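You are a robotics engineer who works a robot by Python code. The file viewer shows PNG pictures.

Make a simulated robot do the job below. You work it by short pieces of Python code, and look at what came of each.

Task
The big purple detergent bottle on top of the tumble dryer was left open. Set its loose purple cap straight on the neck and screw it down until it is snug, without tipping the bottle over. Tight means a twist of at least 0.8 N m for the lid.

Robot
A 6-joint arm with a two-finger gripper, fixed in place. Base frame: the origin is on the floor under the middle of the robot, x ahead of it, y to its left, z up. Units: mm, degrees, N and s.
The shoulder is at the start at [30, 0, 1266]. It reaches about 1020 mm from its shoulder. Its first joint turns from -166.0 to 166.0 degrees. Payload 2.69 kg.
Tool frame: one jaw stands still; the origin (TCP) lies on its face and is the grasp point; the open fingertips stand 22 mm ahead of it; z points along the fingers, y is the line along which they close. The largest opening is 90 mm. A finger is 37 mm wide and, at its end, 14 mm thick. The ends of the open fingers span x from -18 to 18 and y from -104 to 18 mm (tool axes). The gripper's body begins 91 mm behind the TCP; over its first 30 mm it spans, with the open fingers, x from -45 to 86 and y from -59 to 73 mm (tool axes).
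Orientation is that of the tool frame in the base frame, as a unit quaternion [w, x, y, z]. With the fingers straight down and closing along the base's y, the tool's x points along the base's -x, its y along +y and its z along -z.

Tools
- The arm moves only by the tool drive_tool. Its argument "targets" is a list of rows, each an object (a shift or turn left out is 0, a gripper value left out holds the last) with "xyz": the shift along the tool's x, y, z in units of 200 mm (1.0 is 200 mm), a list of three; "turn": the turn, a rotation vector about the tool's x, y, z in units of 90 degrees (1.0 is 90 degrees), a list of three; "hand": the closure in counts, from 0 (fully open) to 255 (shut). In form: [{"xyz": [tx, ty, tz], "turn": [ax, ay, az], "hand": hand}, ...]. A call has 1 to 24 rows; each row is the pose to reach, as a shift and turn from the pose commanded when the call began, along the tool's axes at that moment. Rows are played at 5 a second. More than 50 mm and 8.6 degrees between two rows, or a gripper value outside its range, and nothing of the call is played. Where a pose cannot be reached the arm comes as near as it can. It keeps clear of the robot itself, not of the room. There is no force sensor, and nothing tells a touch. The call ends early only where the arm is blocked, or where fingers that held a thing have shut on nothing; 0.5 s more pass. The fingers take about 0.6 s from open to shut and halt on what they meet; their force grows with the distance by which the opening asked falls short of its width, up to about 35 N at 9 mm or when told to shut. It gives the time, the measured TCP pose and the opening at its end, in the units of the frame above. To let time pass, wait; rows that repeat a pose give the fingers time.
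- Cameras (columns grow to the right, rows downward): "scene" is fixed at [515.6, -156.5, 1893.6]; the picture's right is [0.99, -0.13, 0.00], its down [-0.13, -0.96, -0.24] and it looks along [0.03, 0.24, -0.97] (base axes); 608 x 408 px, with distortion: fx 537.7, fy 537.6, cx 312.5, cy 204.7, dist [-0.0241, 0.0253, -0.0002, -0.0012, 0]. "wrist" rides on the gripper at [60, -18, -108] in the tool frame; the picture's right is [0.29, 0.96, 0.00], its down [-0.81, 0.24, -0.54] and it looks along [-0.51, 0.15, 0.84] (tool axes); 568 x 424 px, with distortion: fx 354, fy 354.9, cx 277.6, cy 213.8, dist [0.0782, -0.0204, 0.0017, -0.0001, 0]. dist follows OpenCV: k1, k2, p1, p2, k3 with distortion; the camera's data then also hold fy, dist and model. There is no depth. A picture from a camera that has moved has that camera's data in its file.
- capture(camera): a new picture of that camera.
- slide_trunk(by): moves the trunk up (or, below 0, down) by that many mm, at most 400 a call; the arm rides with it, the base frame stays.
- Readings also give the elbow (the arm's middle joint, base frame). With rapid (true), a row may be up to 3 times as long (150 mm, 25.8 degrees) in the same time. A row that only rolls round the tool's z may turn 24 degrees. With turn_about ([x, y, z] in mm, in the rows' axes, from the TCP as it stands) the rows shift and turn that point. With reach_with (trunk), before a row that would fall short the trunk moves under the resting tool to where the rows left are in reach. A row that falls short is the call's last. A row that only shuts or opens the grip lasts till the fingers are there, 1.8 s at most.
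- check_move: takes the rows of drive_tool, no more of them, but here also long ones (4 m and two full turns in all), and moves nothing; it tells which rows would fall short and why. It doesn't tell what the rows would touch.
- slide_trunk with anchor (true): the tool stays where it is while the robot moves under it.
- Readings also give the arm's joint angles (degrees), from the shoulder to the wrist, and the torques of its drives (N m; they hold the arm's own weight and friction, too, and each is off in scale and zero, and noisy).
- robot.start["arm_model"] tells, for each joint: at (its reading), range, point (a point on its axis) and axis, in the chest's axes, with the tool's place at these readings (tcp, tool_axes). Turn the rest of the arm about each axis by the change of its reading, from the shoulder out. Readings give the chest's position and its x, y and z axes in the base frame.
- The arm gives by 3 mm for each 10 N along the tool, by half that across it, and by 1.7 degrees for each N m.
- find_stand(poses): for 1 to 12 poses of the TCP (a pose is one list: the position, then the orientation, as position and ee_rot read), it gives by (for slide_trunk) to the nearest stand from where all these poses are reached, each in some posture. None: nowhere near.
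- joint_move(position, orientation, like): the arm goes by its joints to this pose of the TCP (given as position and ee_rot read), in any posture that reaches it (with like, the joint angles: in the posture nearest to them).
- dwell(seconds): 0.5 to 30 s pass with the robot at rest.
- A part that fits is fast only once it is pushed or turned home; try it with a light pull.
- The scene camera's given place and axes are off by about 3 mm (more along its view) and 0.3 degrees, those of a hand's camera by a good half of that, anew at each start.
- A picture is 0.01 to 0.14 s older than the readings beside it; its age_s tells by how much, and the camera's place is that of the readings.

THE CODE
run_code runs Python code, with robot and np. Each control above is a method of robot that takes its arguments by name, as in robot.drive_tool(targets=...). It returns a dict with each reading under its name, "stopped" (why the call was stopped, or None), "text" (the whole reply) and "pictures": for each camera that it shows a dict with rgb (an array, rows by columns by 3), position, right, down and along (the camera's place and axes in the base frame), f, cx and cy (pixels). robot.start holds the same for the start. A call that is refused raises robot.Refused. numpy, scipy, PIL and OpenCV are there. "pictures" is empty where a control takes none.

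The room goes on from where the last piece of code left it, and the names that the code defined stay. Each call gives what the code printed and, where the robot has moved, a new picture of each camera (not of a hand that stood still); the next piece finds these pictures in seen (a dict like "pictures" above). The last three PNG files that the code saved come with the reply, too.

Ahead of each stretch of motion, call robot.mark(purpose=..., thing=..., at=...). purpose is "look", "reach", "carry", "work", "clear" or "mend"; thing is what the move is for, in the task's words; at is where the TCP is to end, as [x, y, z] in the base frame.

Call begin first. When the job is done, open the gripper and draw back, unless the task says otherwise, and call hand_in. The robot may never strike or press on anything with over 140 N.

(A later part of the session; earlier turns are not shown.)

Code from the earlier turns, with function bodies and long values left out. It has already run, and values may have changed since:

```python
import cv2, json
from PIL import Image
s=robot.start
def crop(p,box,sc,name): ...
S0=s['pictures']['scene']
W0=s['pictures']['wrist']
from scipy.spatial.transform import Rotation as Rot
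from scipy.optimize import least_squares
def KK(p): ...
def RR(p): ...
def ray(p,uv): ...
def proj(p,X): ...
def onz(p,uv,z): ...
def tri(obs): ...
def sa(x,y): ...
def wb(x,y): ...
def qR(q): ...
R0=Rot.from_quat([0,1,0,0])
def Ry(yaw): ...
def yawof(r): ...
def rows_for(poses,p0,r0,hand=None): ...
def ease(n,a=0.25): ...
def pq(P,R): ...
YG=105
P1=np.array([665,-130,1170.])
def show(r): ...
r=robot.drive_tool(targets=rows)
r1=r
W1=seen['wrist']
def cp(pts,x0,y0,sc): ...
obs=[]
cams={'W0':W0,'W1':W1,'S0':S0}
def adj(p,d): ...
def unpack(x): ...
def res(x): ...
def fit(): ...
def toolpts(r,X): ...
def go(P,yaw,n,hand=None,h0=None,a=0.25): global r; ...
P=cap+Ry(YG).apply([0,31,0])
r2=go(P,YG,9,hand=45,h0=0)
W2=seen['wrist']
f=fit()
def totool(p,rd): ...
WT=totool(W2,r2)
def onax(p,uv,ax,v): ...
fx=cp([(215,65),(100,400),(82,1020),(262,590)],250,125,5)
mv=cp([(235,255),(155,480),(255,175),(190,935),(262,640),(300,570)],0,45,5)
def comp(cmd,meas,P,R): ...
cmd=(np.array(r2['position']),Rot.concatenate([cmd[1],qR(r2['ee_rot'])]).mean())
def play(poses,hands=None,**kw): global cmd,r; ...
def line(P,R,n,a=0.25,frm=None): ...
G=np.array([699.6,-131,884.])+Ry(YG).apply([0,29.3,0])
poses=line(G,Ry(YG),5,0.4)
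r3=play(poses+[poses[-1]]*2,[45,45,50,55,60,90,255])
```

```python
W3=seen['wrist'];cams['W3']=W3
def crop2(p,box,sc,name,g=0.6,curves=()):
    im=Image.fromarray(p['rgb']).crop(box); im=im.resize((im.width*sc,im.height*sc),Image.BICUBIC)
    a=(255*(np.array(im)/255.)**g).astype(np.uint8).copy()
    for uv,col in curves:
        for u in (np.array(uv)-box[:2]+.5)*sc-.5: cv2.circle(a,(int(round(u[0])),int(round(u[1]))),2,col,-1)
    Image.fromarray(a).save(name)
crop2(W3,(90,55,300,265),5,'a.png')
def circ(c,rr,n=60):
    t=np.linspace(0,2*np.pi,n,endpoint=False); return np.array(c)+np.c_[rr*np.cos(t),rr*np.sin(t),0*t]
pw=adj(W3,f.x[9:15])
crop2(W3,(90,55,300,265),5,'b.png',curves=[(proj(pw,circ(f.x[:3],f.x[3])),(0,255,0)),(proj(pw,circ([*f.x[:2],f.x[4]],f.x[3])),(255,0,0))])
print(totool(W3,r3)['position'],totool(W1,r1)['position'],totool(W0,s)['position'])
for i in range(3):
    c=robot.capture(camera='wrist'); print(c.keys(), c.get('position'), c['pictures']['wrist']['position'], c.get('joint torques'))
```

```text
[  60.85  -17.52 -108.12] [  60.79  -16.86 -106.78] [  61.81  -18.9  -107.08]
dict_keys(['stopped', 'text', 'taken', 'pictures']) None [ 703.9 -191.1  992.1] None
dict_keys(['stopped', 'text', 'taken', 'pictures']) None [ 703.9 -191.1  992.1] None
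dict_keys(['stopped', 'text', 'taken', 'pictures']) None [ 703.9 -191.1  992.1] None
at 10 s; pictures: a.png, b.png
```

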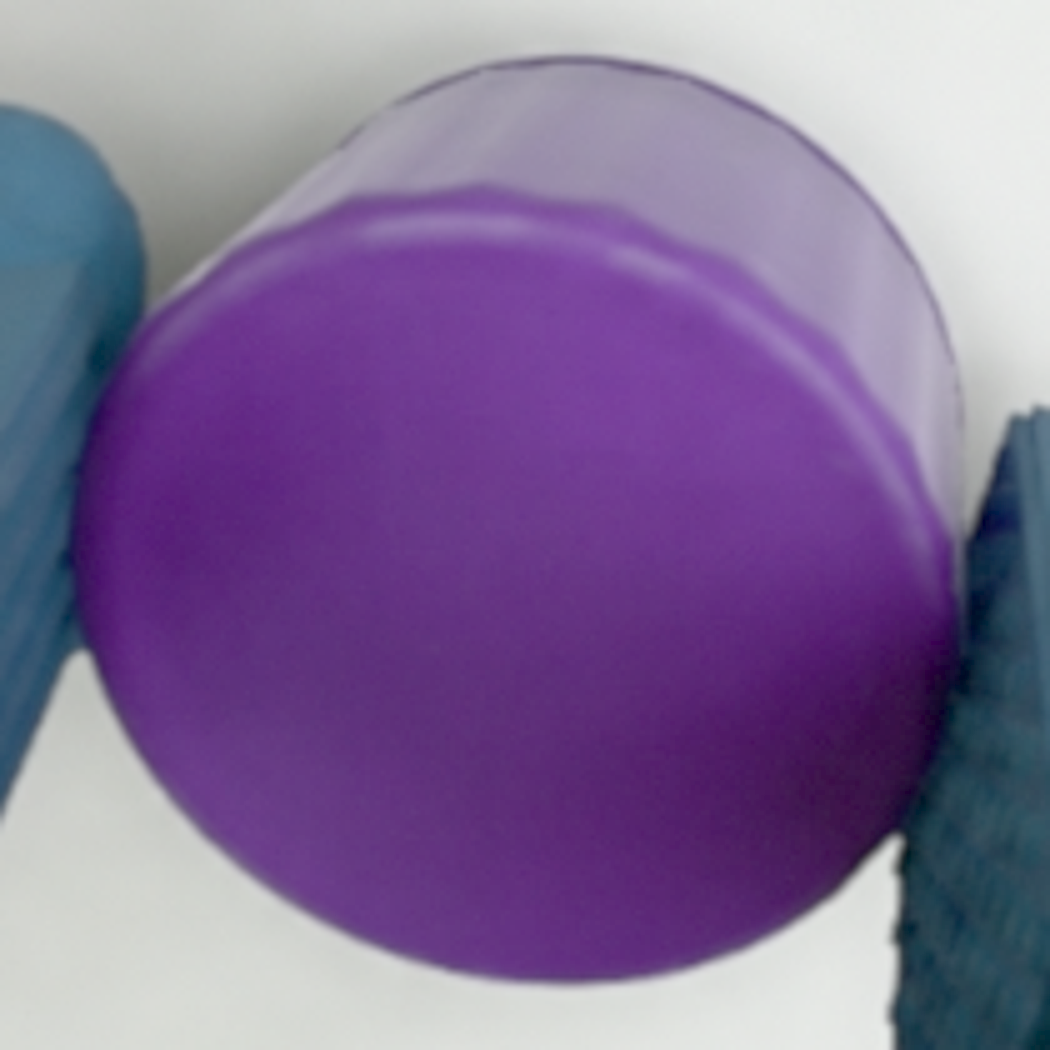

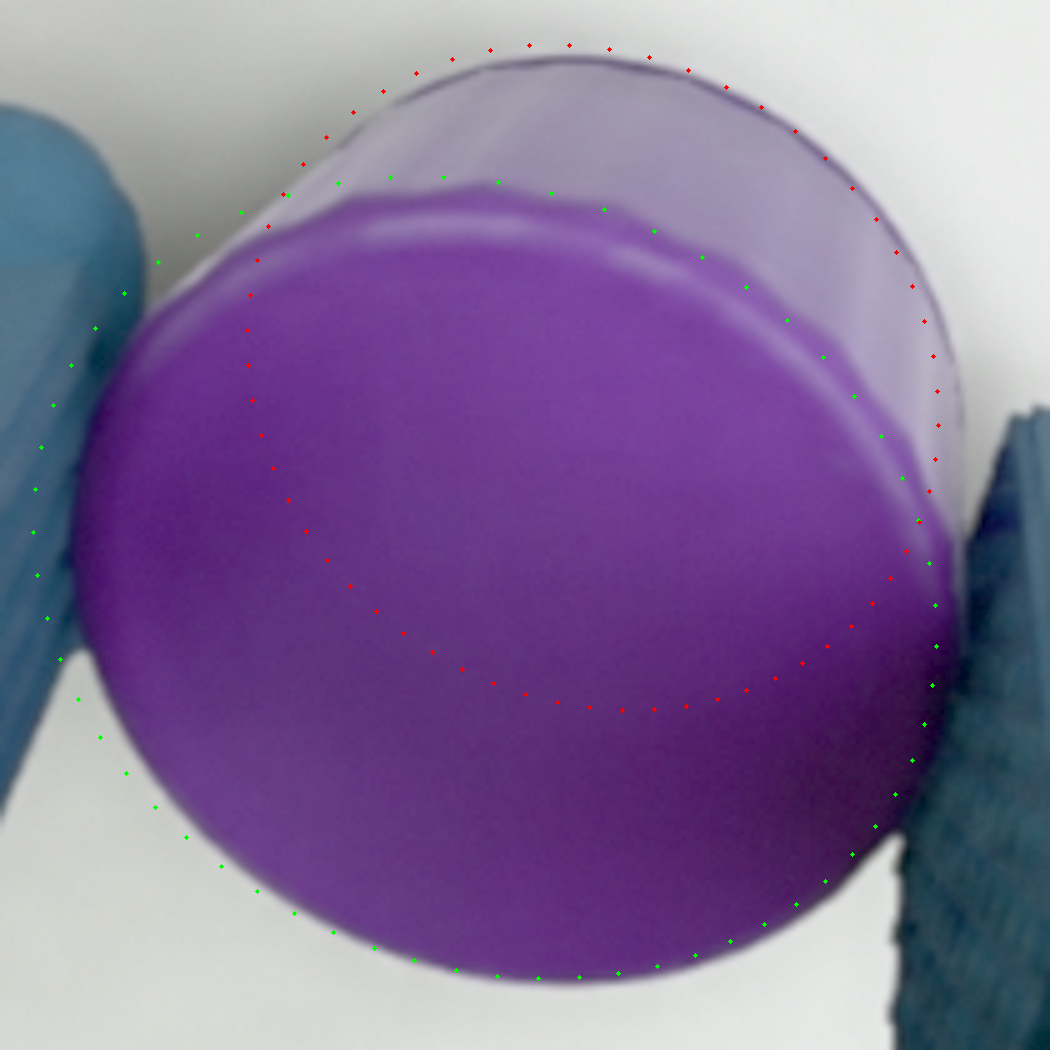

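```python
WT=dict(W0); WT['position']=np.array([60,-18,-108.])
Rs=[Rot.from_matrix(RR(totool(p,q))) for p,q in((W0,s),(W1,r1),(W2,r2),(W3,r3))]
Rm=Rot.concatenate(Rs).mean(); print([ (x*Rm.inv()).as_rotvec(degrees=True) for x in Rs]); 
WT['right'],WT['down'],WT['along']=Rm.as_matrix(); print(np.round(Rm.as_matrix(),4).tolist())
def tcp_from_cam(p):
    R=Rot.from_matrix(RR(p).T@RR(WT)); return p['position']-R.apply(WT['position']),R
for p,q in((W0,s),(W1,r1),(W2,r2),(W3,r3)):
    a,b=tcp_from_cam(p); print(a,q['position'],(b*R0.inv()).as_euler('zyx',degrees=True))
T3=cp([(485,185),(620,207),(742,262),(840,345),(912,440),(952,545),(958,650),(935,745),(895,830),(835,895),(750,945),(660,975),(565,984),(460,972),(360,940),(270,890),(190,820),(125,735),(85,630),(75,520),(95,415),(150,315),(240,243),(350,198)],90,55,5)
B3=cp([(395,103),(485,68),(575,56),(680,73),(780,122),(860,190),(920,270),(955,365)],90,55,5)
def fitcap(T,B,rr=None,tilt=False):
    def rs(x):
        R=Rot.from_rotvec([x[5],x[6],0],degrees=True); out=[]
        q=dict(WT); q['position']=R.inv().apply(WT['position']-x[:3])
        for k in('right','down','along'): q[k]=R.inv().apply(WT[k])
        out+=list(np.linalg.norm(onz(q,T,0)[:,:2],axis=1)-x[3])+list(np.linalg.norm(onz(q,B,x[4])[:,:2],axis=1)-x[3])
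        out+=[(x[3]-rr)*10]+list(x[5:7]*(0.001 if tilt else 10)); return out
    g=least_squares(rs,[0,-28,-6,28,39,0,0]); return g.x,np.std(g.fun)
for rr in(27.5,28,28.5,29): print(fitcap(T3,B3,rr),fitcap(T3,B3,rr,True))
```

```text
[array([-0.  ,  0.06, -0.02]), array([ 0.06, -0.06, -0.11]), array([-0.  , -0.02,  0.06]), array([-0.06,  0.02,  0.07])]
[[0.2885, 0.9575, -0.0], [-0.8086, 0.2437, -0.5355], [-0.5127, 0.1545, 0.8446]]
[ 511.52  132.57 1356.68] [513.3, 133.6, 1357.6] [-0.05  0.1  -0.04]
[ 661.04 -131.93 1171.74] [662.1, -130.9, 1172.9] [105.05  -0.1    0.11]
[ 669.19 -140.18  949.24] [668.3, -140.1, 948.2] [105.01   0.31  -0.04]
[ 670.95 -137.72  884.15] [671.1, -136.7, 884.1] [105.01   0.01   0.05]
(array([  2.95, -28.01,  -7.77,  27.5 ,  36.52,   0.  ,  -0.  ]), np.float64(0.23211613908784556)) (array([  2.89, -27.99,  -7.44,  27.5 ,  38.8 ,   0.29,  -0.74]), np.float64(0.2110232662556902))
(array([  1.92, -28.19,  -5.95,  28.  ,  37.18,   0.  ,  -0.  ]), np.float64(0.2363325863106863)) (array([  1.85, -28.18,  -5.62,  28.  ,  39.5 ,   0.29,  -0.74]), np.float64(0.21486005345750775))
(array([  0.88, -28.38,  -4.12,  28.5 ,  37.85,   0.  ,  -0.  ]), np.float64(0.24054883038190045)) (array([  0.81, -28.36,  -3.79,  28.5 ,  40.21,   0.29,  -0.74]), np.float64(0.21869684101793677))
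(array([ -0.16, -28.56,  -2.3 ,  29.  ,  38.51,   0.  ,  -0.  ]), np.float64(0.24476486522048116)) (array([ -0.23, -28.54,  -1.96,  29.  ,  40.91,   0.29,  -0.74]), np.float64(0.22253362779483687))
at 10 s; pictures: none, as the robot has not moved
```

```python
CT=np.array([1.0,-28.3,0]); NECK=np.array([642.1,100.1,1102.8]); YS=171
c0=cmd[0]+cmd[1].apply(CT)
B=np.array([c0,c0+[0,0,250],[664,10,1225],[NECK[0],NECK[1],1192]])
t=np.linspace(0,1,500)[:,None]
path=(1-t)**3*B[0]+3*t*(1-t)**2*B[1]+3*t*t*(1-t)*B[2]+t**3*B[3]
L=np.r_[0,np.cumsum(np.linalg.norm(np.diff(path,axis=0),axis=1))]; print(L[-1]); L/=L[-1]
poses=[]
for u in ease(17):
    c=np.array([np.interp(u,L,path[:,k]) for k in range(3)]); R=Ry(YG+(YS-YG)*np.clip((u-.05)/.95,0,1))
    poses.append((c-R.apply(CT),R))
ck=robot.check_move(targets=rows_for(poses,*cmd))['text']; print(ck)
if 'every row is in reach' in ck:
    robot.mark(purpose='carry',thing='purple cap',at=[float(poses[-1][0][0]),float(poses[-1][0][1]),1125.])
    r4=play(poses)
```

```text
450.9577818253488
every row is in reach
None t 14.1 pos [637.4, 70.8, 1193.2] ypr [171.05  -0.02   0.23] w 55.7 
 q [-6.6, 34.0, 0.0, 84.9, 0.3, 60.9, -164.5] 
 tau [-0.38, -25.84, -1.07, -8.47, 0.12, -0.32, 0.0]
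 meas-cmd [ 0.71 -1.5   1.2 ] [ 0.23 -0.02  0.05]
at 14 s; pictures: scene, wrist
```

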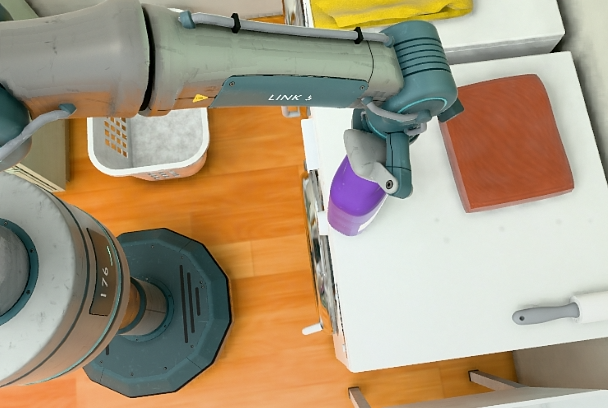

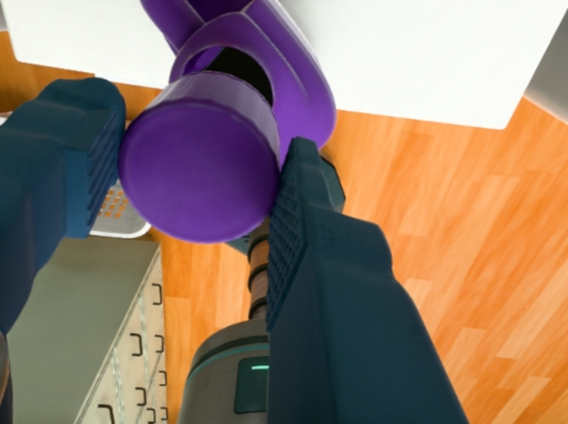

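```python
W4=seen['wrist'];S4=seen['scene'];cams['W4']=W4
crop2(W4,(105,35,305,255),5,'a.png')
pw=adj(W4,f.x[9:15])
crop2(W4,(160,20,300,130),8,'b.png',curves=[(proj(pw,circ(f.x[5:8],f.x[8])),(0,255,0))])
c=robot.capture(camera='wrist'); print(c['text']); W4b=c['pictures']['wrist']
crop2(W4b,(105,35,305,255),5,'c.png')
```

```text
taken
at 14 s; pictures: a.png, b.png, c.png
```

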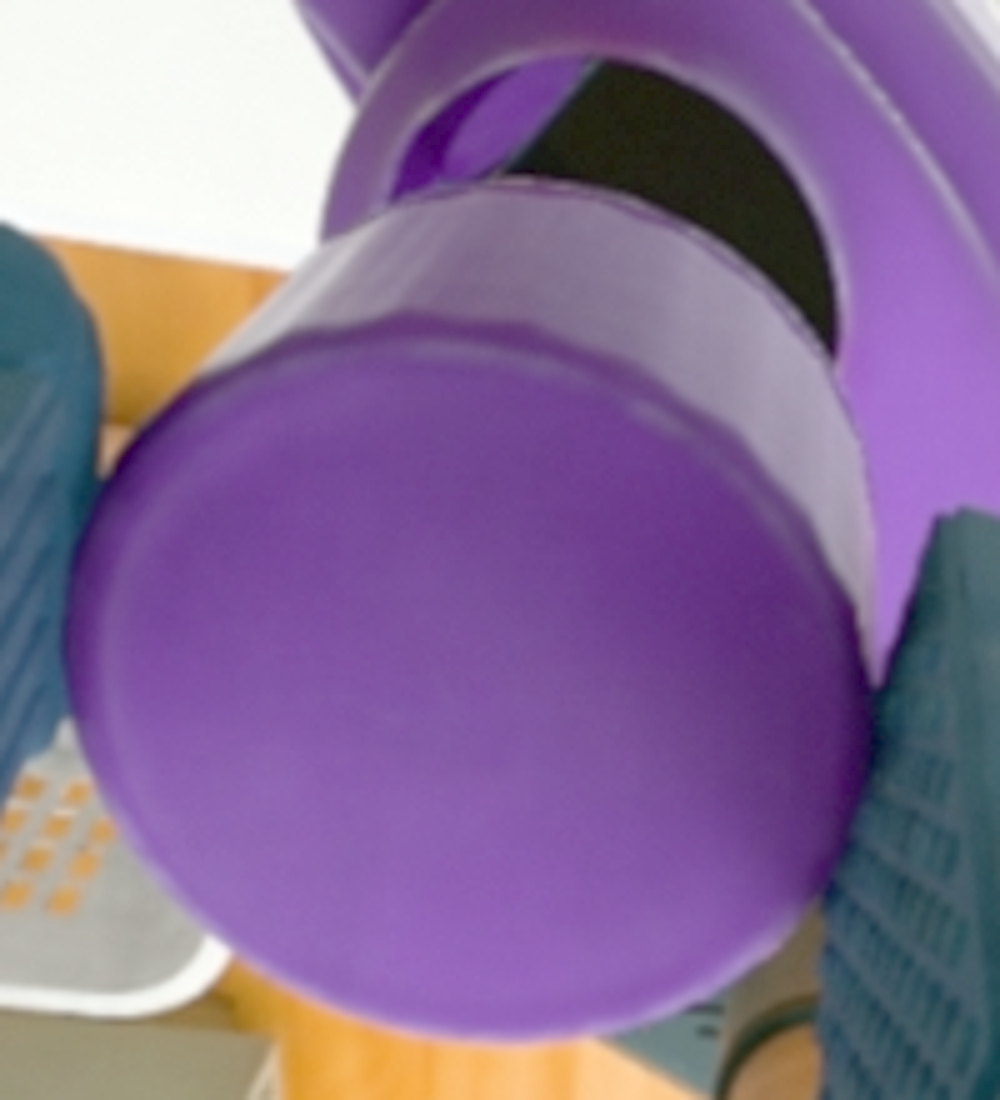

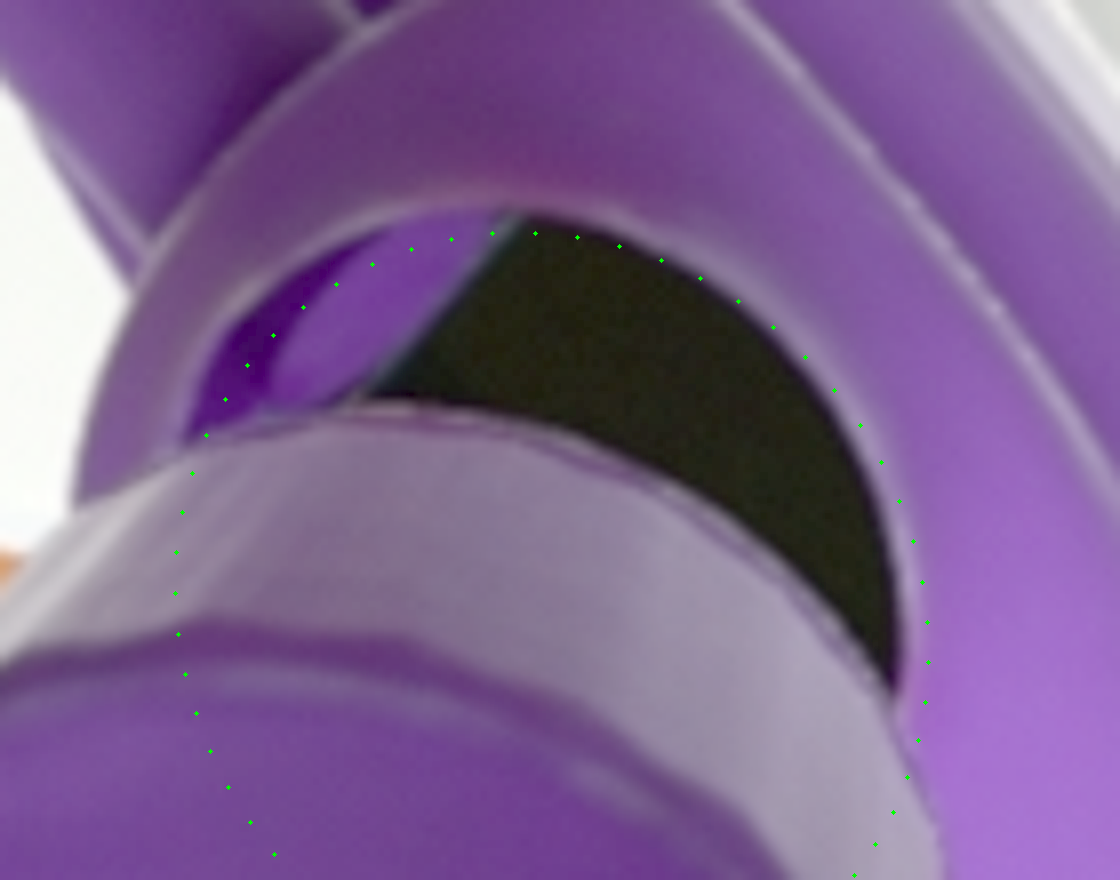

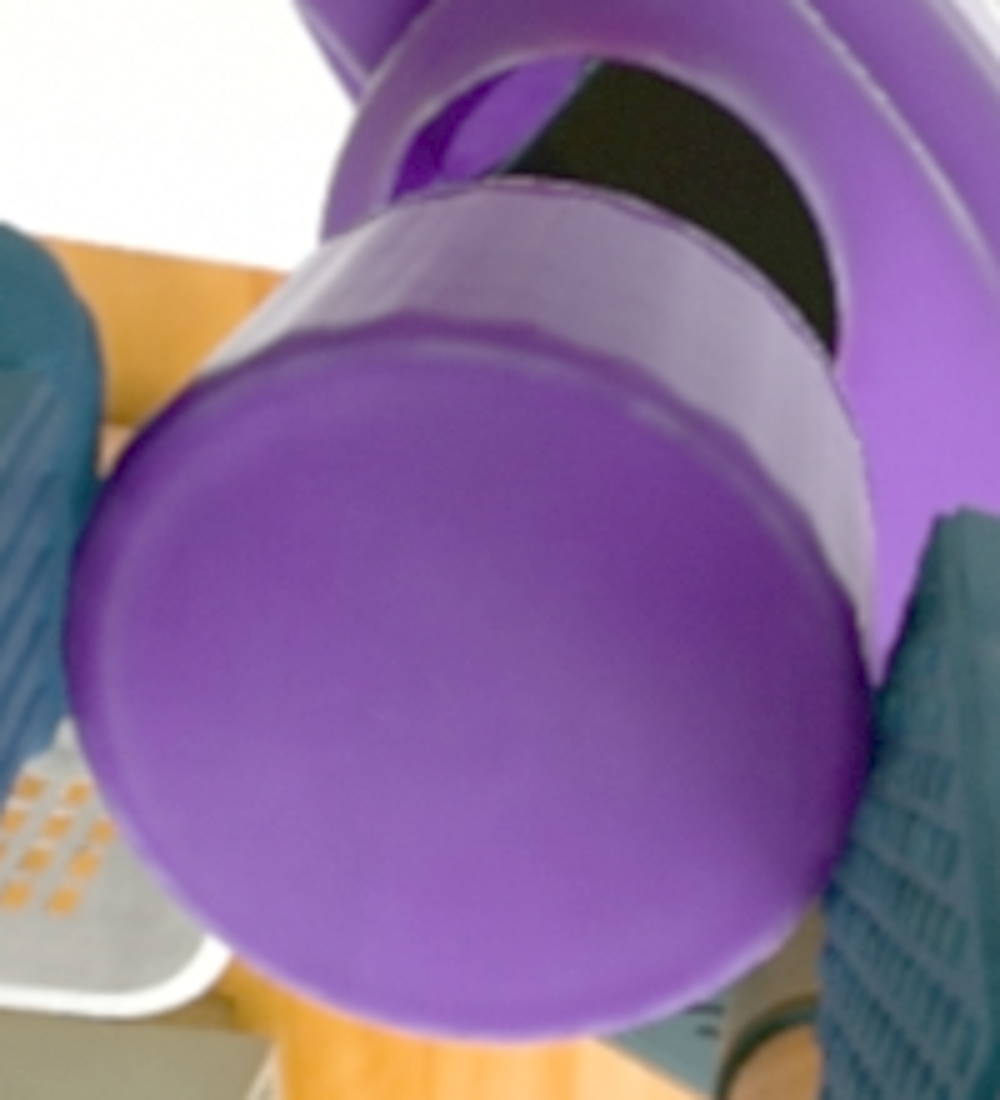

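```python
T4=cp([(410,312),(530,325),(640,372),(735,428),(808,512),(855,605),(875,710),(860,810),(820,895),(750,968),(680,1010),(600,1035),(510,1043),(410,1033),(310,1000),(225,945),(150,870),(95,775),(66,680),(70,570),(110,470),(190,385),(290,333)],105,35,5)
B4=cp([(85,507),(190,450),(300,410),(400,399),(550,425),(680,490),(790,575),(890,700),(935,830)],160,20,8)
N4=cp([(187,435),(225,330),(300,262),(400,220),(500,210),(600,228),(700,275),(790,355),(860,465),(895,570),(902,670)],160,20,8)
for rr in(28,28.5): print(fitcap(T4,B4,rr),fitcap(T4,B4,rr,True))
def fitc(p,uv,z):
    X=onz(p,uv,z)[:,:2]; g=least_squares(lambda x:np.linalg.norm(X-x[:2],axis=1)-x[2],[*X.mean(0),25]); return g.x,np.std(g.fun)
for z in(86,88,90,92,94): print(z,fitc(WT,N4,z))
a,b=tcp_from_cam(W4); print(a,(b*R0.inv()).as_euler('zyx',degrees=True),cmd[0])
obs.append(('neck','W4',N4)); f=fit()
```

```text
(array([ -2.17, -27.78,   4.09,  28.  ,  41.11,   0.01,  -0.  ]), np.float64(0.22513722023476257)) (array([ -2.32, -27.6 ,   4.44,  28.  ,  43.43,   0.97,  -0.52]), np.float64(0.16589676985583185))
(array([ -3.28, -27.96,   6.09,  28.5 ,  41.84,   0.01,  -0.  ]), np.float64(0.22914451089005744)) (array([ -3.43, -27.78,   6.45,  28.5 ,  44.2 ,   0.97,  -0.52]), np.float64(0.16885920690677658))
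86 (array([  4.39, -30.08,  24.59]), np.float64(0.3058908306403925))
88 (array([  3.82, -30.21,  24.84]), np.float64(0.3090443443583372))
90 (array([  3.24, -30.33,  25.1 ]), np.float64(0.3121978580762813))
92 (array([  2.67, -30.46,  25.35]), np.float64(0.31535137179422096))
94 (array([  2.1 , -30.58,  25.6 ]), np.float64(0.31850488551216344))
[ 637.32   72.15 1193.34] [170.93   0.15   0.19] [ 636.69   72.3  1192.  ]
cap [ 698.25 -130.89  890.61   27.91  851.5 ] [0.22 0.22 1.71 0.09 1.86]
neck [ 642.39  100.67 1102.43   25.55] [0.18 0.21 1.65 0.11]
w [ 1.81  1.84  1.44  0.01  0.3  -0.23] s [-0.55  0.46 -1.08  0.23  0.1  -0.13] rms 0.35868157347019763
at 14 s; pictures: none, as the robot has not moved
```

```python
ims=[robot.capture(camera='wrist')['pictures']['wrist']['rgb'].astype(float) for i in range(6)]
W4m=dict(W4); W4m['rgb']=np.mean(ims,0).astype(np.uint8)
g0=cv2.cvtColor(W4['rgb'],cv2.COLOR_RGB2GRAY).astype(np.float32); g1=cv2.cvtColor(ims[-1].astype(np.uint8),cv2.COLOR_RGB2GRAY).astype(np.float32)
print(cv2.phaseCorrelate(g0[200:260,140:260].copy(),g1[200:260,140:260].copy()))
def rect(p,z,name,c=(0,-28),half=36,sc=13,g=0.6):
    u=(np.arange(2*half*sc)+.5)/sc-half
    Y,X=np.meshgrid(u+c[1],-u+c[0]); uv=proj(WT,np.c_[X.ravel(),Y.ravel(),np.full(X.size,z)]).reshape(*X.shape,2).astype(np.float32)
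    a=cv2.remap(p['rgb'],uv[...,0],uv[...,1],cv2.INTER_CUBIC); a=(255*(a/255.)**g).astype(np.uint8).copy()
    for t in np.radians(np.arange(0,360,5)): cv2.circle(a,(int((half+28*np.cos(t))*sc),int((half+28*np.sin(t))*sc)),1,(0,255,0),-1)
    Image.fromarray(a).save(name)
rect(W3,-5.95,'a.png',(1.92,-28.19)); rect(W4m,4.09,'b.png',(-2.17,-27.78))
for z in(30,32,34): print('B3',z,fitc(WT,B3,z))
for z in(38,40,42,44): print('B4',z,fitc(WT,B4,z))
```

```text
((0.048483895144229905, -0.0643465707960651), 1.0029300541347927)
B3 30 (array([  1.62, -28.27,  28.49]), np.float64(0.0814969430940556))
B3 32 (array([  0.77, -28.42,  28.9 ]), np.float64(0.0826780582113604))
B3 34 (array([ -0.08, -28.56,  29.32]), np.float64(0.08385917332866416))
B4 38 (array([  0.78, -27.74,  26.7 ]), np.float64(0.13958367404079045))
B4 40 (array([ -0.03, -27.87,  27.06]), np.float64(0.14149577916463793))
B4 42 (array([ -0.84, -28.  ,  27.43]), np.float64(0.14340788428848267))
B4 44 (array([ -1.65, -28.14,  27.8 ]), np.float64(0.14531998941233043))
at 14 s; pictures: a.png, b.png
```

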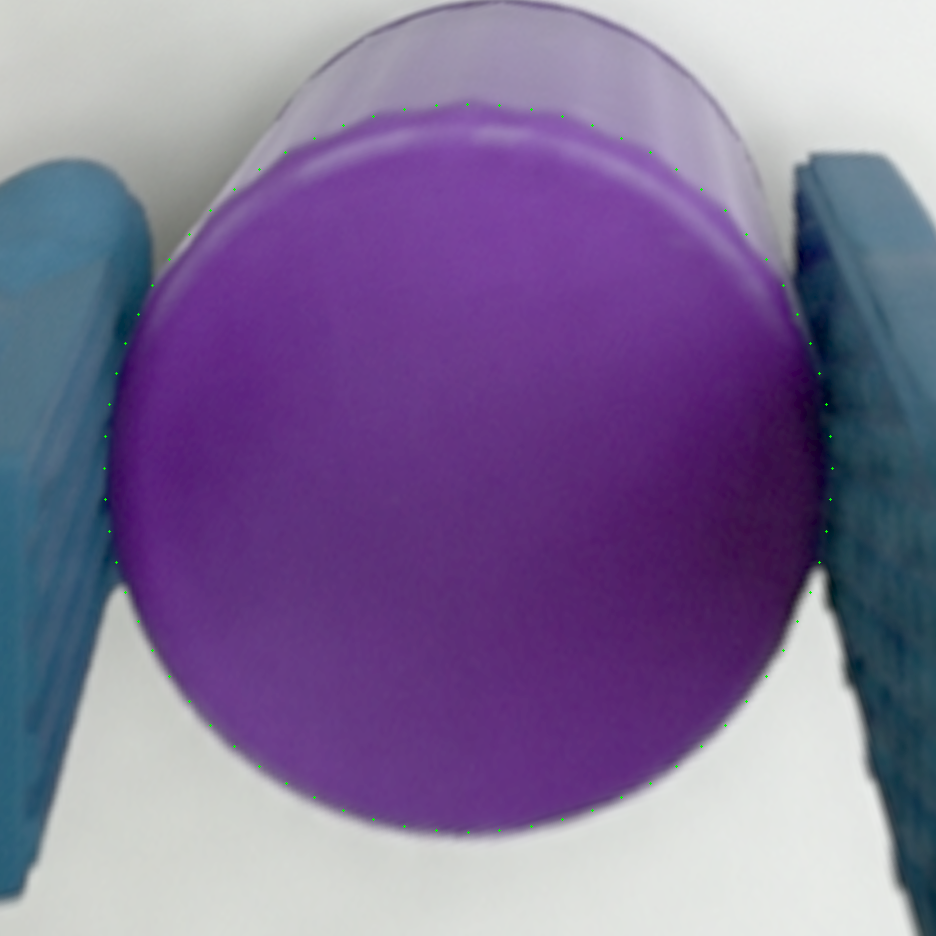

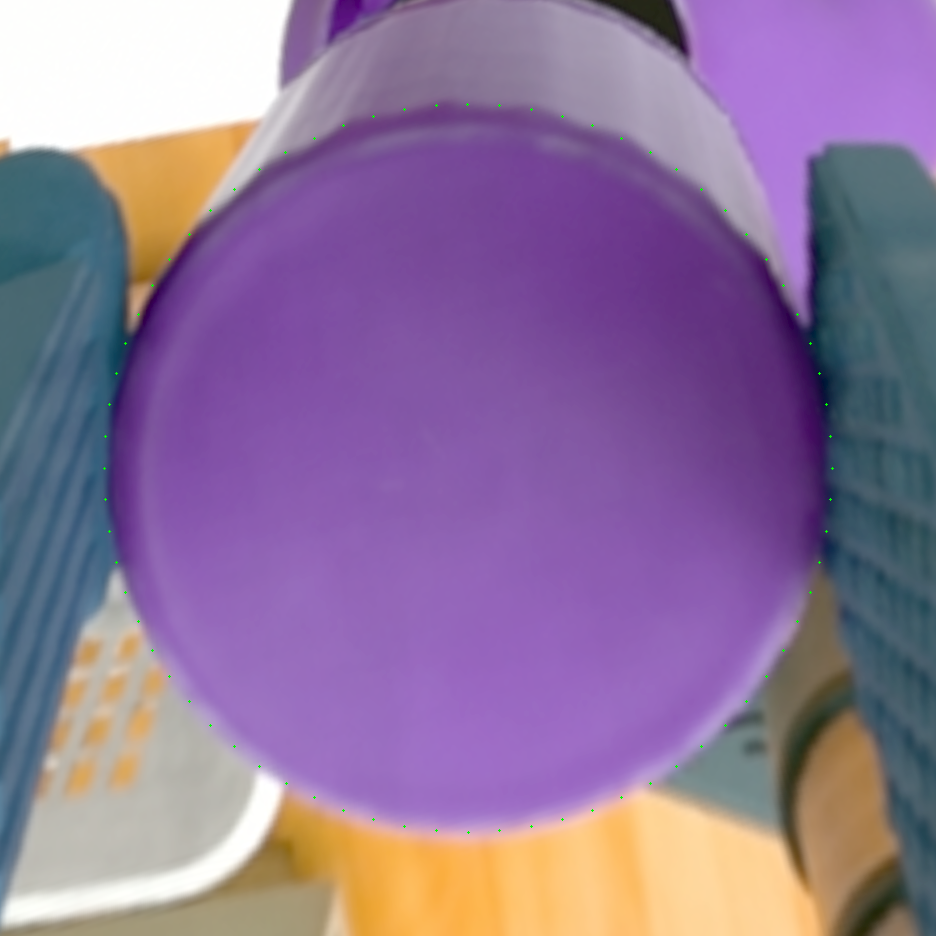

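```python
reads={'W0':s,'W1':r1,'W2':r2,'W3':r3,'W4':r4}
def fused(name):
    a,b=tcp_from_cam(cams[name]); q=reads[name]
    return (a+np.array(q['position']))/2, Rot.concatenate([b,qR(q['ee_rot'])]).mean()
def camat(P,R,wt):
    q=dict(wt); q['position']=P+R.apply(wt['position'])
    for k in('right','down','along'): q[k]=R.apply(wt[k])
    return q
def circres(p,uv,c):
    cx,cy,cz,rr=c; X=onz(p,uv,cz); d=X[:,:2]-[cx,cy]; L=np.linalg.norm(d,axis=1)
    Y=np.c_[np.array([cx,cy])+d/L[:,None]*rr,np.full(len(L),cz)]
    return np.linalg.norm(proj(p,Y)-uv,axis=1)*np.sign(L-rr)
names=['W0','W1','W2','W4']; FU={n:fused(n) for n in names}
def res2(x):
    C=unpack(x); out=[]; wt=adj(WT,x[9:15]); cs={'S0':adj(S0,x[15:21])}
    for i,n in enumerate(names):
        e=x[21+6*i:27+6*i]; cs[n]=camat(FU[n][0]+e[:3],Rot.from_rotvec(e[3:],degrees=True)*FU[n][1],wt); out+=list(e[:3]/.5)+list(e[3:]/.06)
    for n,c,uv in obs: out+=list(circres(cs[c],uv,C[n])/0.8)
    out+=list(x[9:12]/1.2)+list(x[12:15]/0.17)+list(x[15:18]/[2.5,2.5,4])+list(x[18:21]/0.3)
    return np.array(out)
g=least_squares(res2,np.r_[f.x,np.zeros(24)]); sd=np.sqrt(np.diag(np.linalg.inv(g.jac.T@g.jac)))
print(g.x[:9],sd[:9]);print(g.x[9:15],sd[9:15],g.x[15:21]);print(g.x[21:].reshape(-1,6))
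wt=adj(WT,g.x[9:15]); print(wt['position'])
for w in(WT,wt):
    print('top',fitc(w,T4,4),'bot',fitc(w,B4,42),'neck',fitc(w,N4,90.5))
    print(onax(w,fx[[0,3]],0,16),onax(w,fx[[1,2]],0,-16))
print(FU['W4'][0],FU['W4'][1].inv().apply(g.x[5:8]-FU['W4'][0]))
```

```text
[ 699.66 -130.4   889.47   28.01  850.18  643.08  100.97 1102.84   25.54] [0.56 0.59 1.67 0.17 2.07 0.44 0.44 1.37 0.15]
[-0.06  1.08  0.73  0.03  0.05 -0.1 ] [0.63 0.86 1.04 0.09 0.1  0.11] [-0.34  0.39 -0.91  0.21  0.06 -0.07]
[[-0.09  0.05  0.04 -0.01  0.   -0.01]
 [-0.1  -0.01 -0.04 -0.01  0.02 -0.01]
 [ 0.36  0.29 -0.13  0.   -0.    0.  ]
 [-0.15 -0.31  0.12 -0.    0.    0.  ]]
[  58.73  -17.69 -107.96]
top (array([ -2.15, -27.67,  27.96]), np.float64(0.1959985456425707)) bot (array([ -0.84, -28.  ,  27.43]), np.float64(0.14340788428848267)) neck (array([  3.1 , -30.37,  25.16]), np.float64(0.3129862365057636))
[[ 16.     1.19  20.94]
 [ 16.     0.93 -44.87]] [[-16.     1.31  22.94]
 [-16.     1.61 -42.52]]
top (array([ -3.44, -27.42,  27.96]), np.float64(0.19732656903455684)) bot (array([ -2.13, -27.74,  27.42]), np.float64(0.14340689132854598)) neck (array([  1.79, -30.07,  25.15]), np.float64(0.3132277082962548))
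[[ 16.     0.89  16.99]
 [ 16.     0.61 -46.76]] [[-16.     1.19  20.6 ]
 [-16.     1.46 -43.67]]
[ 637.36   71.47 1193.27] [  1.19 -29.71  90.53]
at 14 s; pictures: none, as the robot has not moved
```

```python
CT=np.array([-2.4,-27.8,0])
AX=cmd[0]+cmd[1].apply([2.1,-30.2,0]); print(AX)   # neck axis in commanded coordinates
def at(z,yaw): 
    R=Ry(yaw); return (np.array([AX[0],AX[1],z])-R.apply(CT),R)
pA=at(1140,YS)[0]; p0=cmd[0].copy()
poses=[(np.r_[(p0+(pA-p0)*a)[:2],p0[2]+(pA[2]-p0[2])*b],Ry(YS)) for a,b in((.3,.12),(.75,.38),(1,.64),(1,.82),(1,.93),(1,1))]
robot.mark(purpose='carry',thing='purple cap',at=[float(pA[0]),float(pA[1]),1130.])
r5=play(poses)
W5=robot.capture(camera='wrist')['pictures']['wrist']
crop2(W5,(90,0,330,260),4,'a.png')
```

```text
[ 643.48  101.8  1192.  ]
None t 15.7 pos [642.5, 74.1, 1144.2] ypr [171.05   0.05   0.81] w 55.7 
 q [-6.7, 38.0, 0.0, 86.0, 0.8, 55.7, -164.7] 
 tau [-1.21, -18.9, -1.0, -3.31, 0.29, -0.21, -0.09]
 meas-cmd [0.99 0.13 4.2 ] [0.81 0.05 0.05]
at 16 s; pictures: scene, wrist, a.png
```

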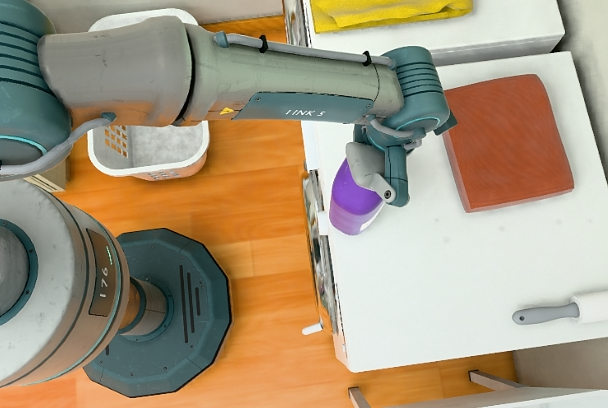

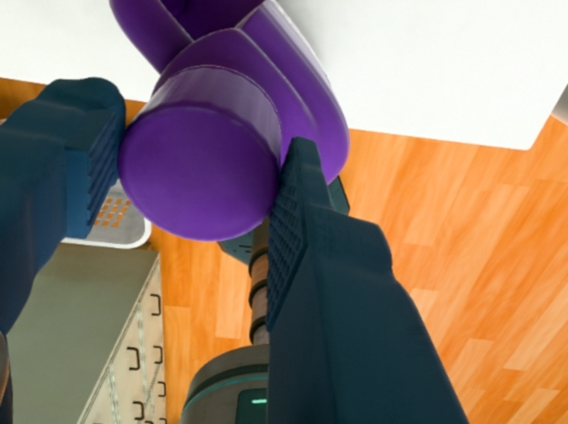

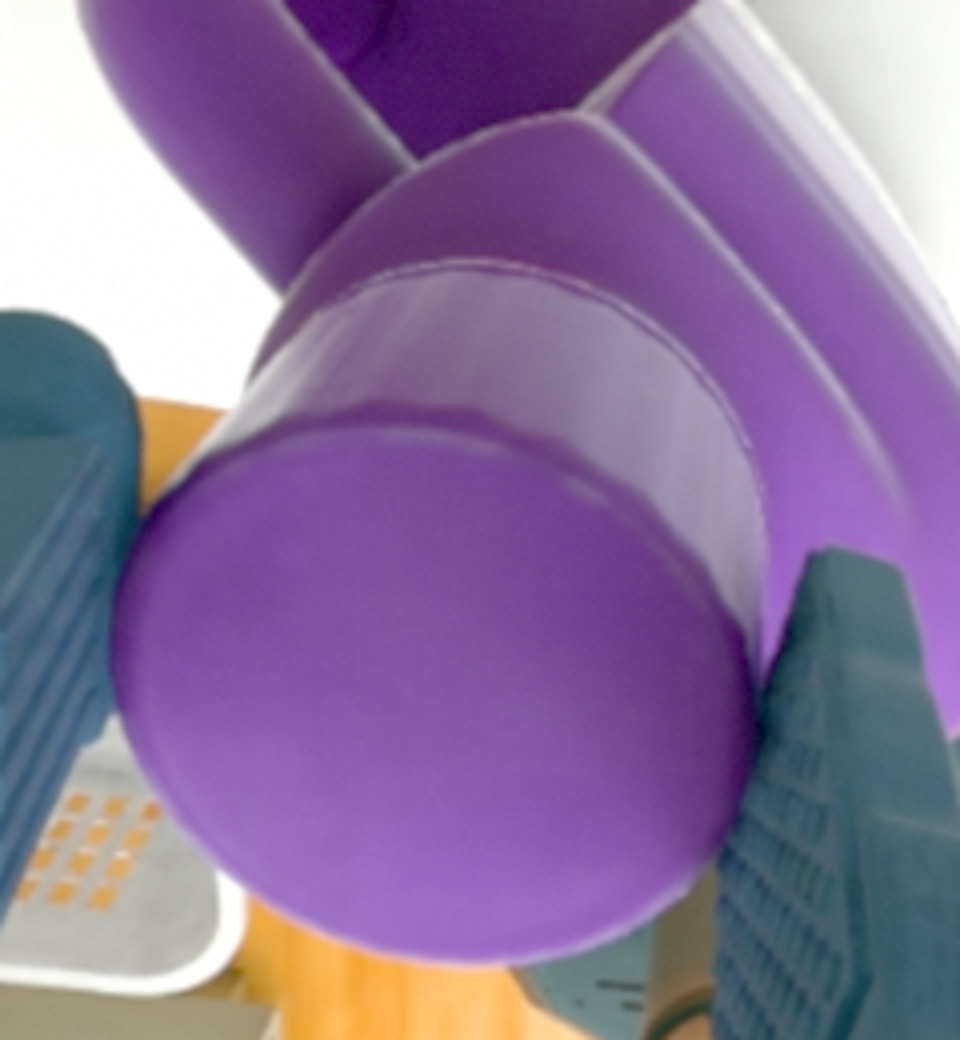

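```python
def avg(cam,n=5):
    ps=[robot.capture(camera=cam)['pictures'][cam] for i in range(n)]
    q=dict(ps[0]); q['rgb']=np.mean([p['rgb'].astype(float) for p in ps],0).astype(np.uint8); return q
W5=avg('wrist');S5=avg('scene');cams['W5']=W5;reads['W5']=r5
crop2(W5,(105,35,305,255),5,'a.png')
def side(ps,box,sc,name):
    ims=[np.array(Image.fromarray(p['rgb']).crop(box).resize(((box[2]-box[0])*sc,(box[3]-box[1])*sc),Image.BICUBIC)) for p in ps]
    Image.fromarray(np.hstack(ims)).save(name)
mix=dict(S5); mix['rgb']=np.dstack([S4['rgb'][...,1],S5['rgb'][...,1],S5['rgb'][...,1]])
side([S4,S5,mix],(320,145,395,245),6,'b.png')
print(fused('W5')[0],(fused('W5')[1]*R0.inv()).as_euler('zyx',degrees=True))
def edgex(p,row,x0,x1):
    a=p['rgb'][row,x0:x1,1].astype(float); d=np.abs(np.diff(a)); i=d.argmax(); w=d[max(i-1,0):i+2]; return x0+.5+np.sum(w*np.arange(max(i-1,0),max(i-1,0)+len(w)))/w.sum()
for row in(160,170,180,190,200,210,220): print(row,[round(edgex(p,row,323,350),2) for p in(S0,S4,S5)])
```

```text
[ 643.15   74.26 1144.41] [171.     0.03   0.74]
160 [np.float64(342.48), np.float64(342.47), np.float64(343.75)]
170 [np.float64(336.67), np.float64(336.65), np.float64(337.77)]
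180 [np.float64(331.9), np.float64(331.9), np.float64(333.58)]
190 [np.float64(329.53), np.float64(329.54), np.float64(331.15)]
200 [np.float64(328.47), np.float64(328.44), np.float64(330.1)]
210 [np.float64(323.75), np.float64(323.76), np.float64(323.78)]
220 [np.float64(327.47), np.float64(327.43), np.float64(329.47)]
at 16 s; pictures: a.png, b.png
```

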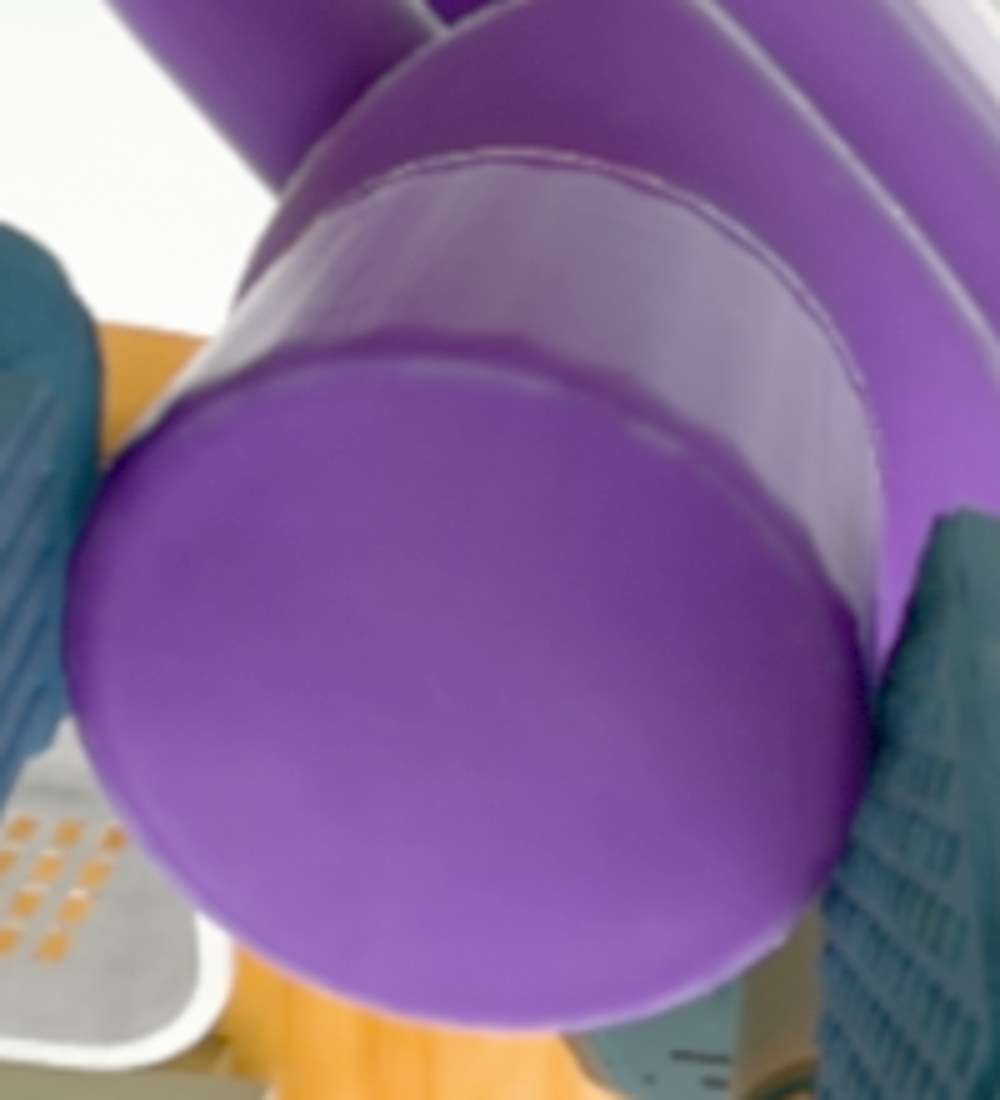

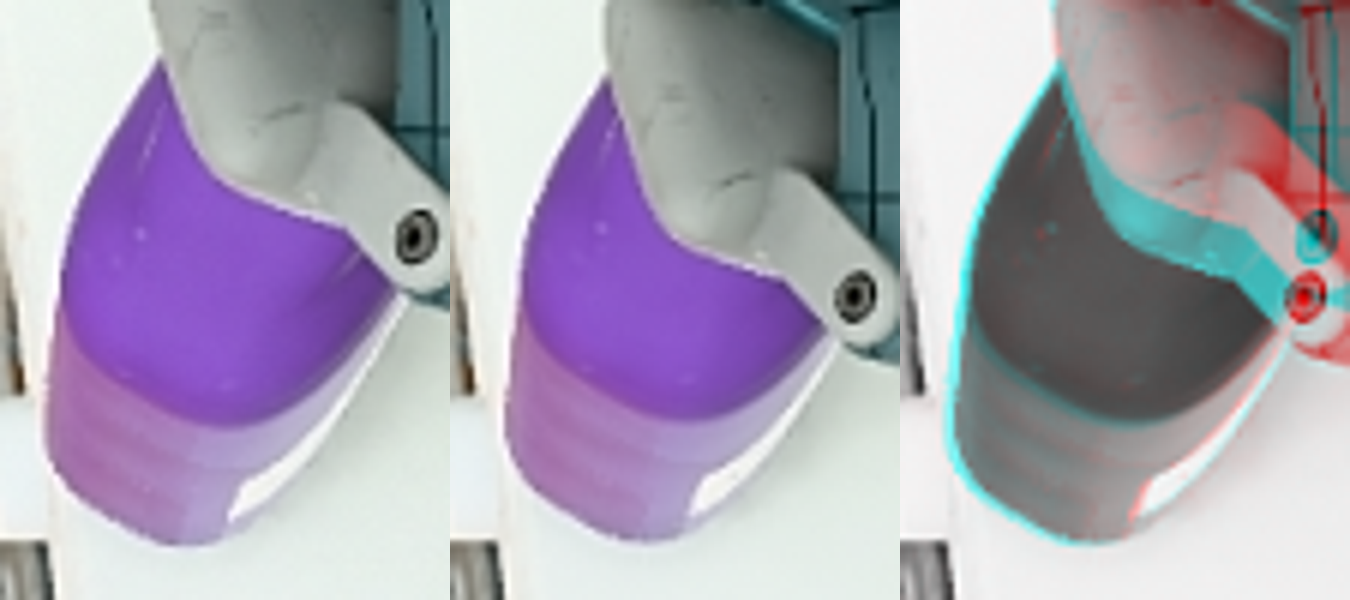

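```python
T5=cp([(400,326),(520,336),(632,378),(730,438),(803,520),(855,612),(875,715),(860,812),(820,897),(750,962),(680,1000),(600,1023),(510,1031),(410,1021),(310,987),(225,933),(150,860),(95,770),(65,675),(70,570),(110,470),(180,402),(280,347)],105,35,5)
B5=cp([(320,213),(380,173),(440,153),(510,146),(590,156),(670,185),(750,235),(815,303),(862,385),(883,470)],105,35,5)
def fitcap2(T,B,rr=28,H=37.4):
    def rs(x):
        R=Rot.from_rotvec([x[3],x[4],0],degrees=True)
        q=dict(WT); q['position']=R.inv().apply(WT['position']-x[:3])
        for k in('right','down','along'): q[k]=R.inv().apply(WT[k])
        return np.r_[np.linalg.norm(onz(q,T,0)[:,:2],axis=1)-rr,np.linalg.norm(onz(q,B,H)[:,:2],axis=1)-rr]
    g=least_squares(rs,[0,-28,0,0,0]); R=Rot.from_rotvec([*g.x[3:5],0],degrees=True)
    return g.x,g.x[:3]+R.apply([0,0,H]),round(np.std(g.fun),2)
for T,B_ in((T3,B3),(T4,B4),(T5,B5)): print(fitcap2(T,B_))
AM=s['arm_model']
def fk(q):
    pts=np.array(AM['point'],float);ax=np.array(AM['axis'],float);tcp=np.array(AM['tcp'],float)
    for i in range(7):
        if i==2: continue
        R=Rot.from_rotvec(ax[i]*(q[i]-AM['at'][i]),degrees=True)
        pts[i+1:]=pts[i]+R.apply(pts[i+1:]-pts[i]) if i<6 else pts[i+1:]
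        if i<6: ax[i+1:]=R.apply(ax[i+1:])
        tcp=pts[i]+R.apply(tcp-pts[i])
    return pts,ax,tcp
def JT(rd,off):
    pts,ax,tcp=fk(rd['joint angles']); c=tcp+qR(rd['ee_rot']).apply(off)
    return np.c_[np.cross(ax,(c-pts)/1000),ax]
print(JT(r5,[0,-28,42]))
for rd in(s,r1,r2,r3,r4,r5):
    q=np.radians(rd['joint angles']); print(np.sin(q[1]).round(3),np.sin(q[1]+q[3]).round(3),rd['joint torques'])
side([W4m,W5],(100,0,360,190),3,'a.png')
```

```text
(array([  1.96, -28.16,  -5.88,   0.2 ,  -0.31]), array([  1.76, -28.29,  31.52]), np.float64(0.24))
(array([ -1.92, -27.56,   3.54,   0.62,   0.82]), array([ -1.39, -27.97,  40.94]), np.float64(0.27))
(array([ -1.84, -27.45,   2.88,   1.05,   5.07]), array([  1.46, -28.13,  40.13]), np.float64(0.31))
[[ 0.1  -0.61 -0.    0.    0.   -1.  ]
 [-0.16 -0.02 -0.62 -0.12  0.99  0.  ]
 [-0.    0.    0.    0.    0.    0.  ]
 [-0.45 -0.05 -0.34 -0.12  0.99  0.  ]
 [-0.01  0.23  0.03  0.82  0.1  -0.56]
 [-0.28 -0.03 -0.01 -0.11  0.99  0.01]
 [ 0.03 -0.    0.    0.01  0.01 -1.  ]]
0.21 0.967 [-0.4, -18.05, -0.94, -9.25, 0.02, -0.31, -0.05]
0.64 0.885 [-0.55, -27.89, -0.89, -8.74, 0.05, -0.29, 0.04]
0.859 0.676 [-0.1, -32.35, -0.73, -6.55, 0.02, -0.29, 0.08]
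0.915 0.625 [-0.2, -32.83, -0.79, -6.01, 0.12, -0.37, -0.11]
0.559 0.875 [-0.38, -25.84, -1.07, -8.47, 0.12, -0.32, 0.0]
0.616 0.829 [-1.21, -18.9, -1.0, -3.31, 0.29, -0.21, -0.09]
at 16 s; pictures: a.png
```

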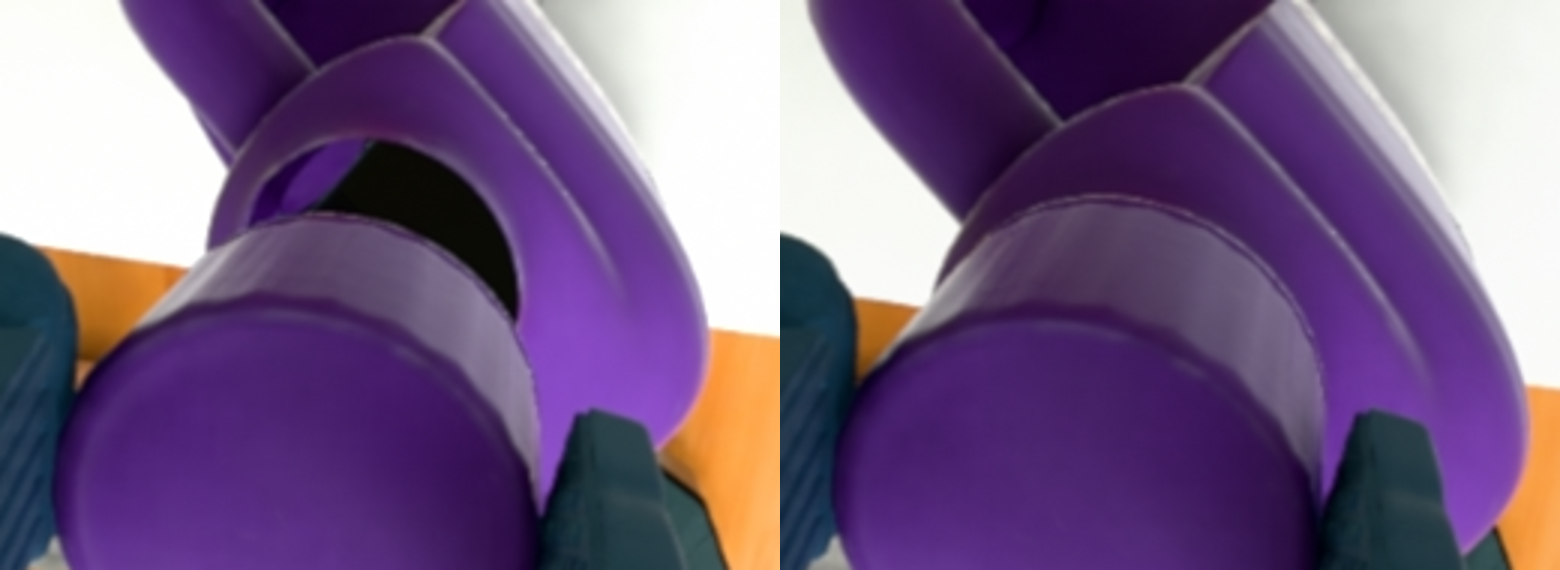

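```python
from scipy.ndimage import map_coordinates, gaussian_filter
Sref=dict(S0); Sref['rgb']=np.mean([S0['rgb'].astype(float),S4['rgb'].astype(float)],0)
def edge_along(p,uv,n,half=5,ch=1):
    a=gaussian_filter(p['rgb'][...,ch].astype(float),0.7); n=np.array(n,float); n/=np.linalg.norm(n); tt=np.array([-n[1],n[0]])
    ss=np.arange(-half,half+.01,.05); prof=0
    for k in(-1.5,-.75,0,.75,1.5):
        pts=np.array(uv)+ss[:,None]*n+k*tt; prof=prof+map_coordinates(a,[pts[:,1],pts[:,0]],order=3)
    d=np.abs(np.gradient(prof)); i=d.argmax(); return np.array(uv)+ss[i]*n,n,d[i]*20
E=[((342,161),(-.87,-.5),1050),((337,170),(-.88,-.47),1035),((332,180),(-.94,-.33),1020),((329.5,190),(-.99,-.14),1010),((328.5,200),(-1,-.1),970),((327.5,215),(-1,0),880),
 ((330,225),(-.75,.66),855),((336,230),(-.55,.83),855),((343,234),(-.4,.92),855),((351,235.5),(0,1),855),((355,215.5),(0,1),1010),((342,212),(-.5,.87),1010),((334,206),(-.7,.7),1010),((363,220),(-.7,-.7),930)]
def botmove(A,Bp,E=E,verbose=True):
    J=[];y=[]
    for uv,n,z in E:
        a,n,ga=edge_along(A,uv,n,3); b,_,gb=edge_along(Bp,a,n,3.5); X=onz(A,a,z)[0]
        rel=X-[643,101,850]; D=[np.array([1,0,0]),np.array([0,1,0]),np.cross([0,0,1],rel)*np.pi/180,np.cross([1,0,0],rel)*np.pi/180,np.cross([0,1,0],rel)*np.pi/180]
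        J.append([(proj(A,X+d)[0]-proj(A,X)[0])@n for d in D]); y.append((b-a)@n)
    J=np.array(J);y=np.array(y)
    if verbose: print(y)
    for k in(2,3,5):
        x=np.linalg.lstsq(J[:,:k],y,rcond=None)[0]; e=np.std(J[:,:k]@x-y); print(x,'+-',e*np.sqrt(np.diag(np.linalg.inv(J[:,:k].T@J[:,:k]))),round(e,2))
botmove(Sref,S5)
FU['W5']=fused('W5'); c4=camat(*FU['W4'],wt); c5=camat(*FU['W5'],wt)
for a,b in(((420,38),(407,85)),((313,72),(282,121))):
    for z in(1050,1060,1070,1080):
        A_=onz(c4,cp([a],100,0,3),z)[0];B_=onz(c5,cp([b],100,0,3),z)[0]; print(z,A_,B_-A_)
print('table corner',onz(c4,[(505,128)],850),onz(c5,[(531,149)],850))
```

```text
[-0.95 -1.   -1.25 -1.75 -1.65 -1.6  -1.7  -1.45 -1.15 -0.75 -1.25 -1.7
 -1.9  -0.25]
[3.12 1.35] +- [0.09 0.1 ] 0.13
[3.05 1.42 0.18] +- [0.17 0.17 0.39] 0.13
[ 3.12  1.07  0.05 -0.15  0.01] +- [0.35 0.3  0.45 0.08 0.09] 0.11
1050 [ 680.5   101.13 1050.  ] [2.35 1.13 0.  ]
1060 [ 681.21  100.26 1060.  ] [2.69 0.96 0.  ]
1070 [ 681.92   99.39 1070.  ] [3.03 0.78 0.  ]
1080 [ 682.62   98.53 1080.  ] [3.36 0.61 0.  ]
1050 [ 671.47  122.5  1050.  ] [3.03 0.46 0.  ]
1060 [ 672.53  120.78 1060.  ] [3.42 0.11 0.  ]
1070 [ 673.6   119.06 1070.  ] [ 3.81 -0.23  0.  ]
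1080 [ 674.67  117.35 1080.  ] [ 4.2  -0.58  0.  ]
table corner [[ 581.27 -226.83  850.  ]] [[ 580.59 -226.87  850.  ]]
at 16 s; pictures: none, as the robot has not moved
```

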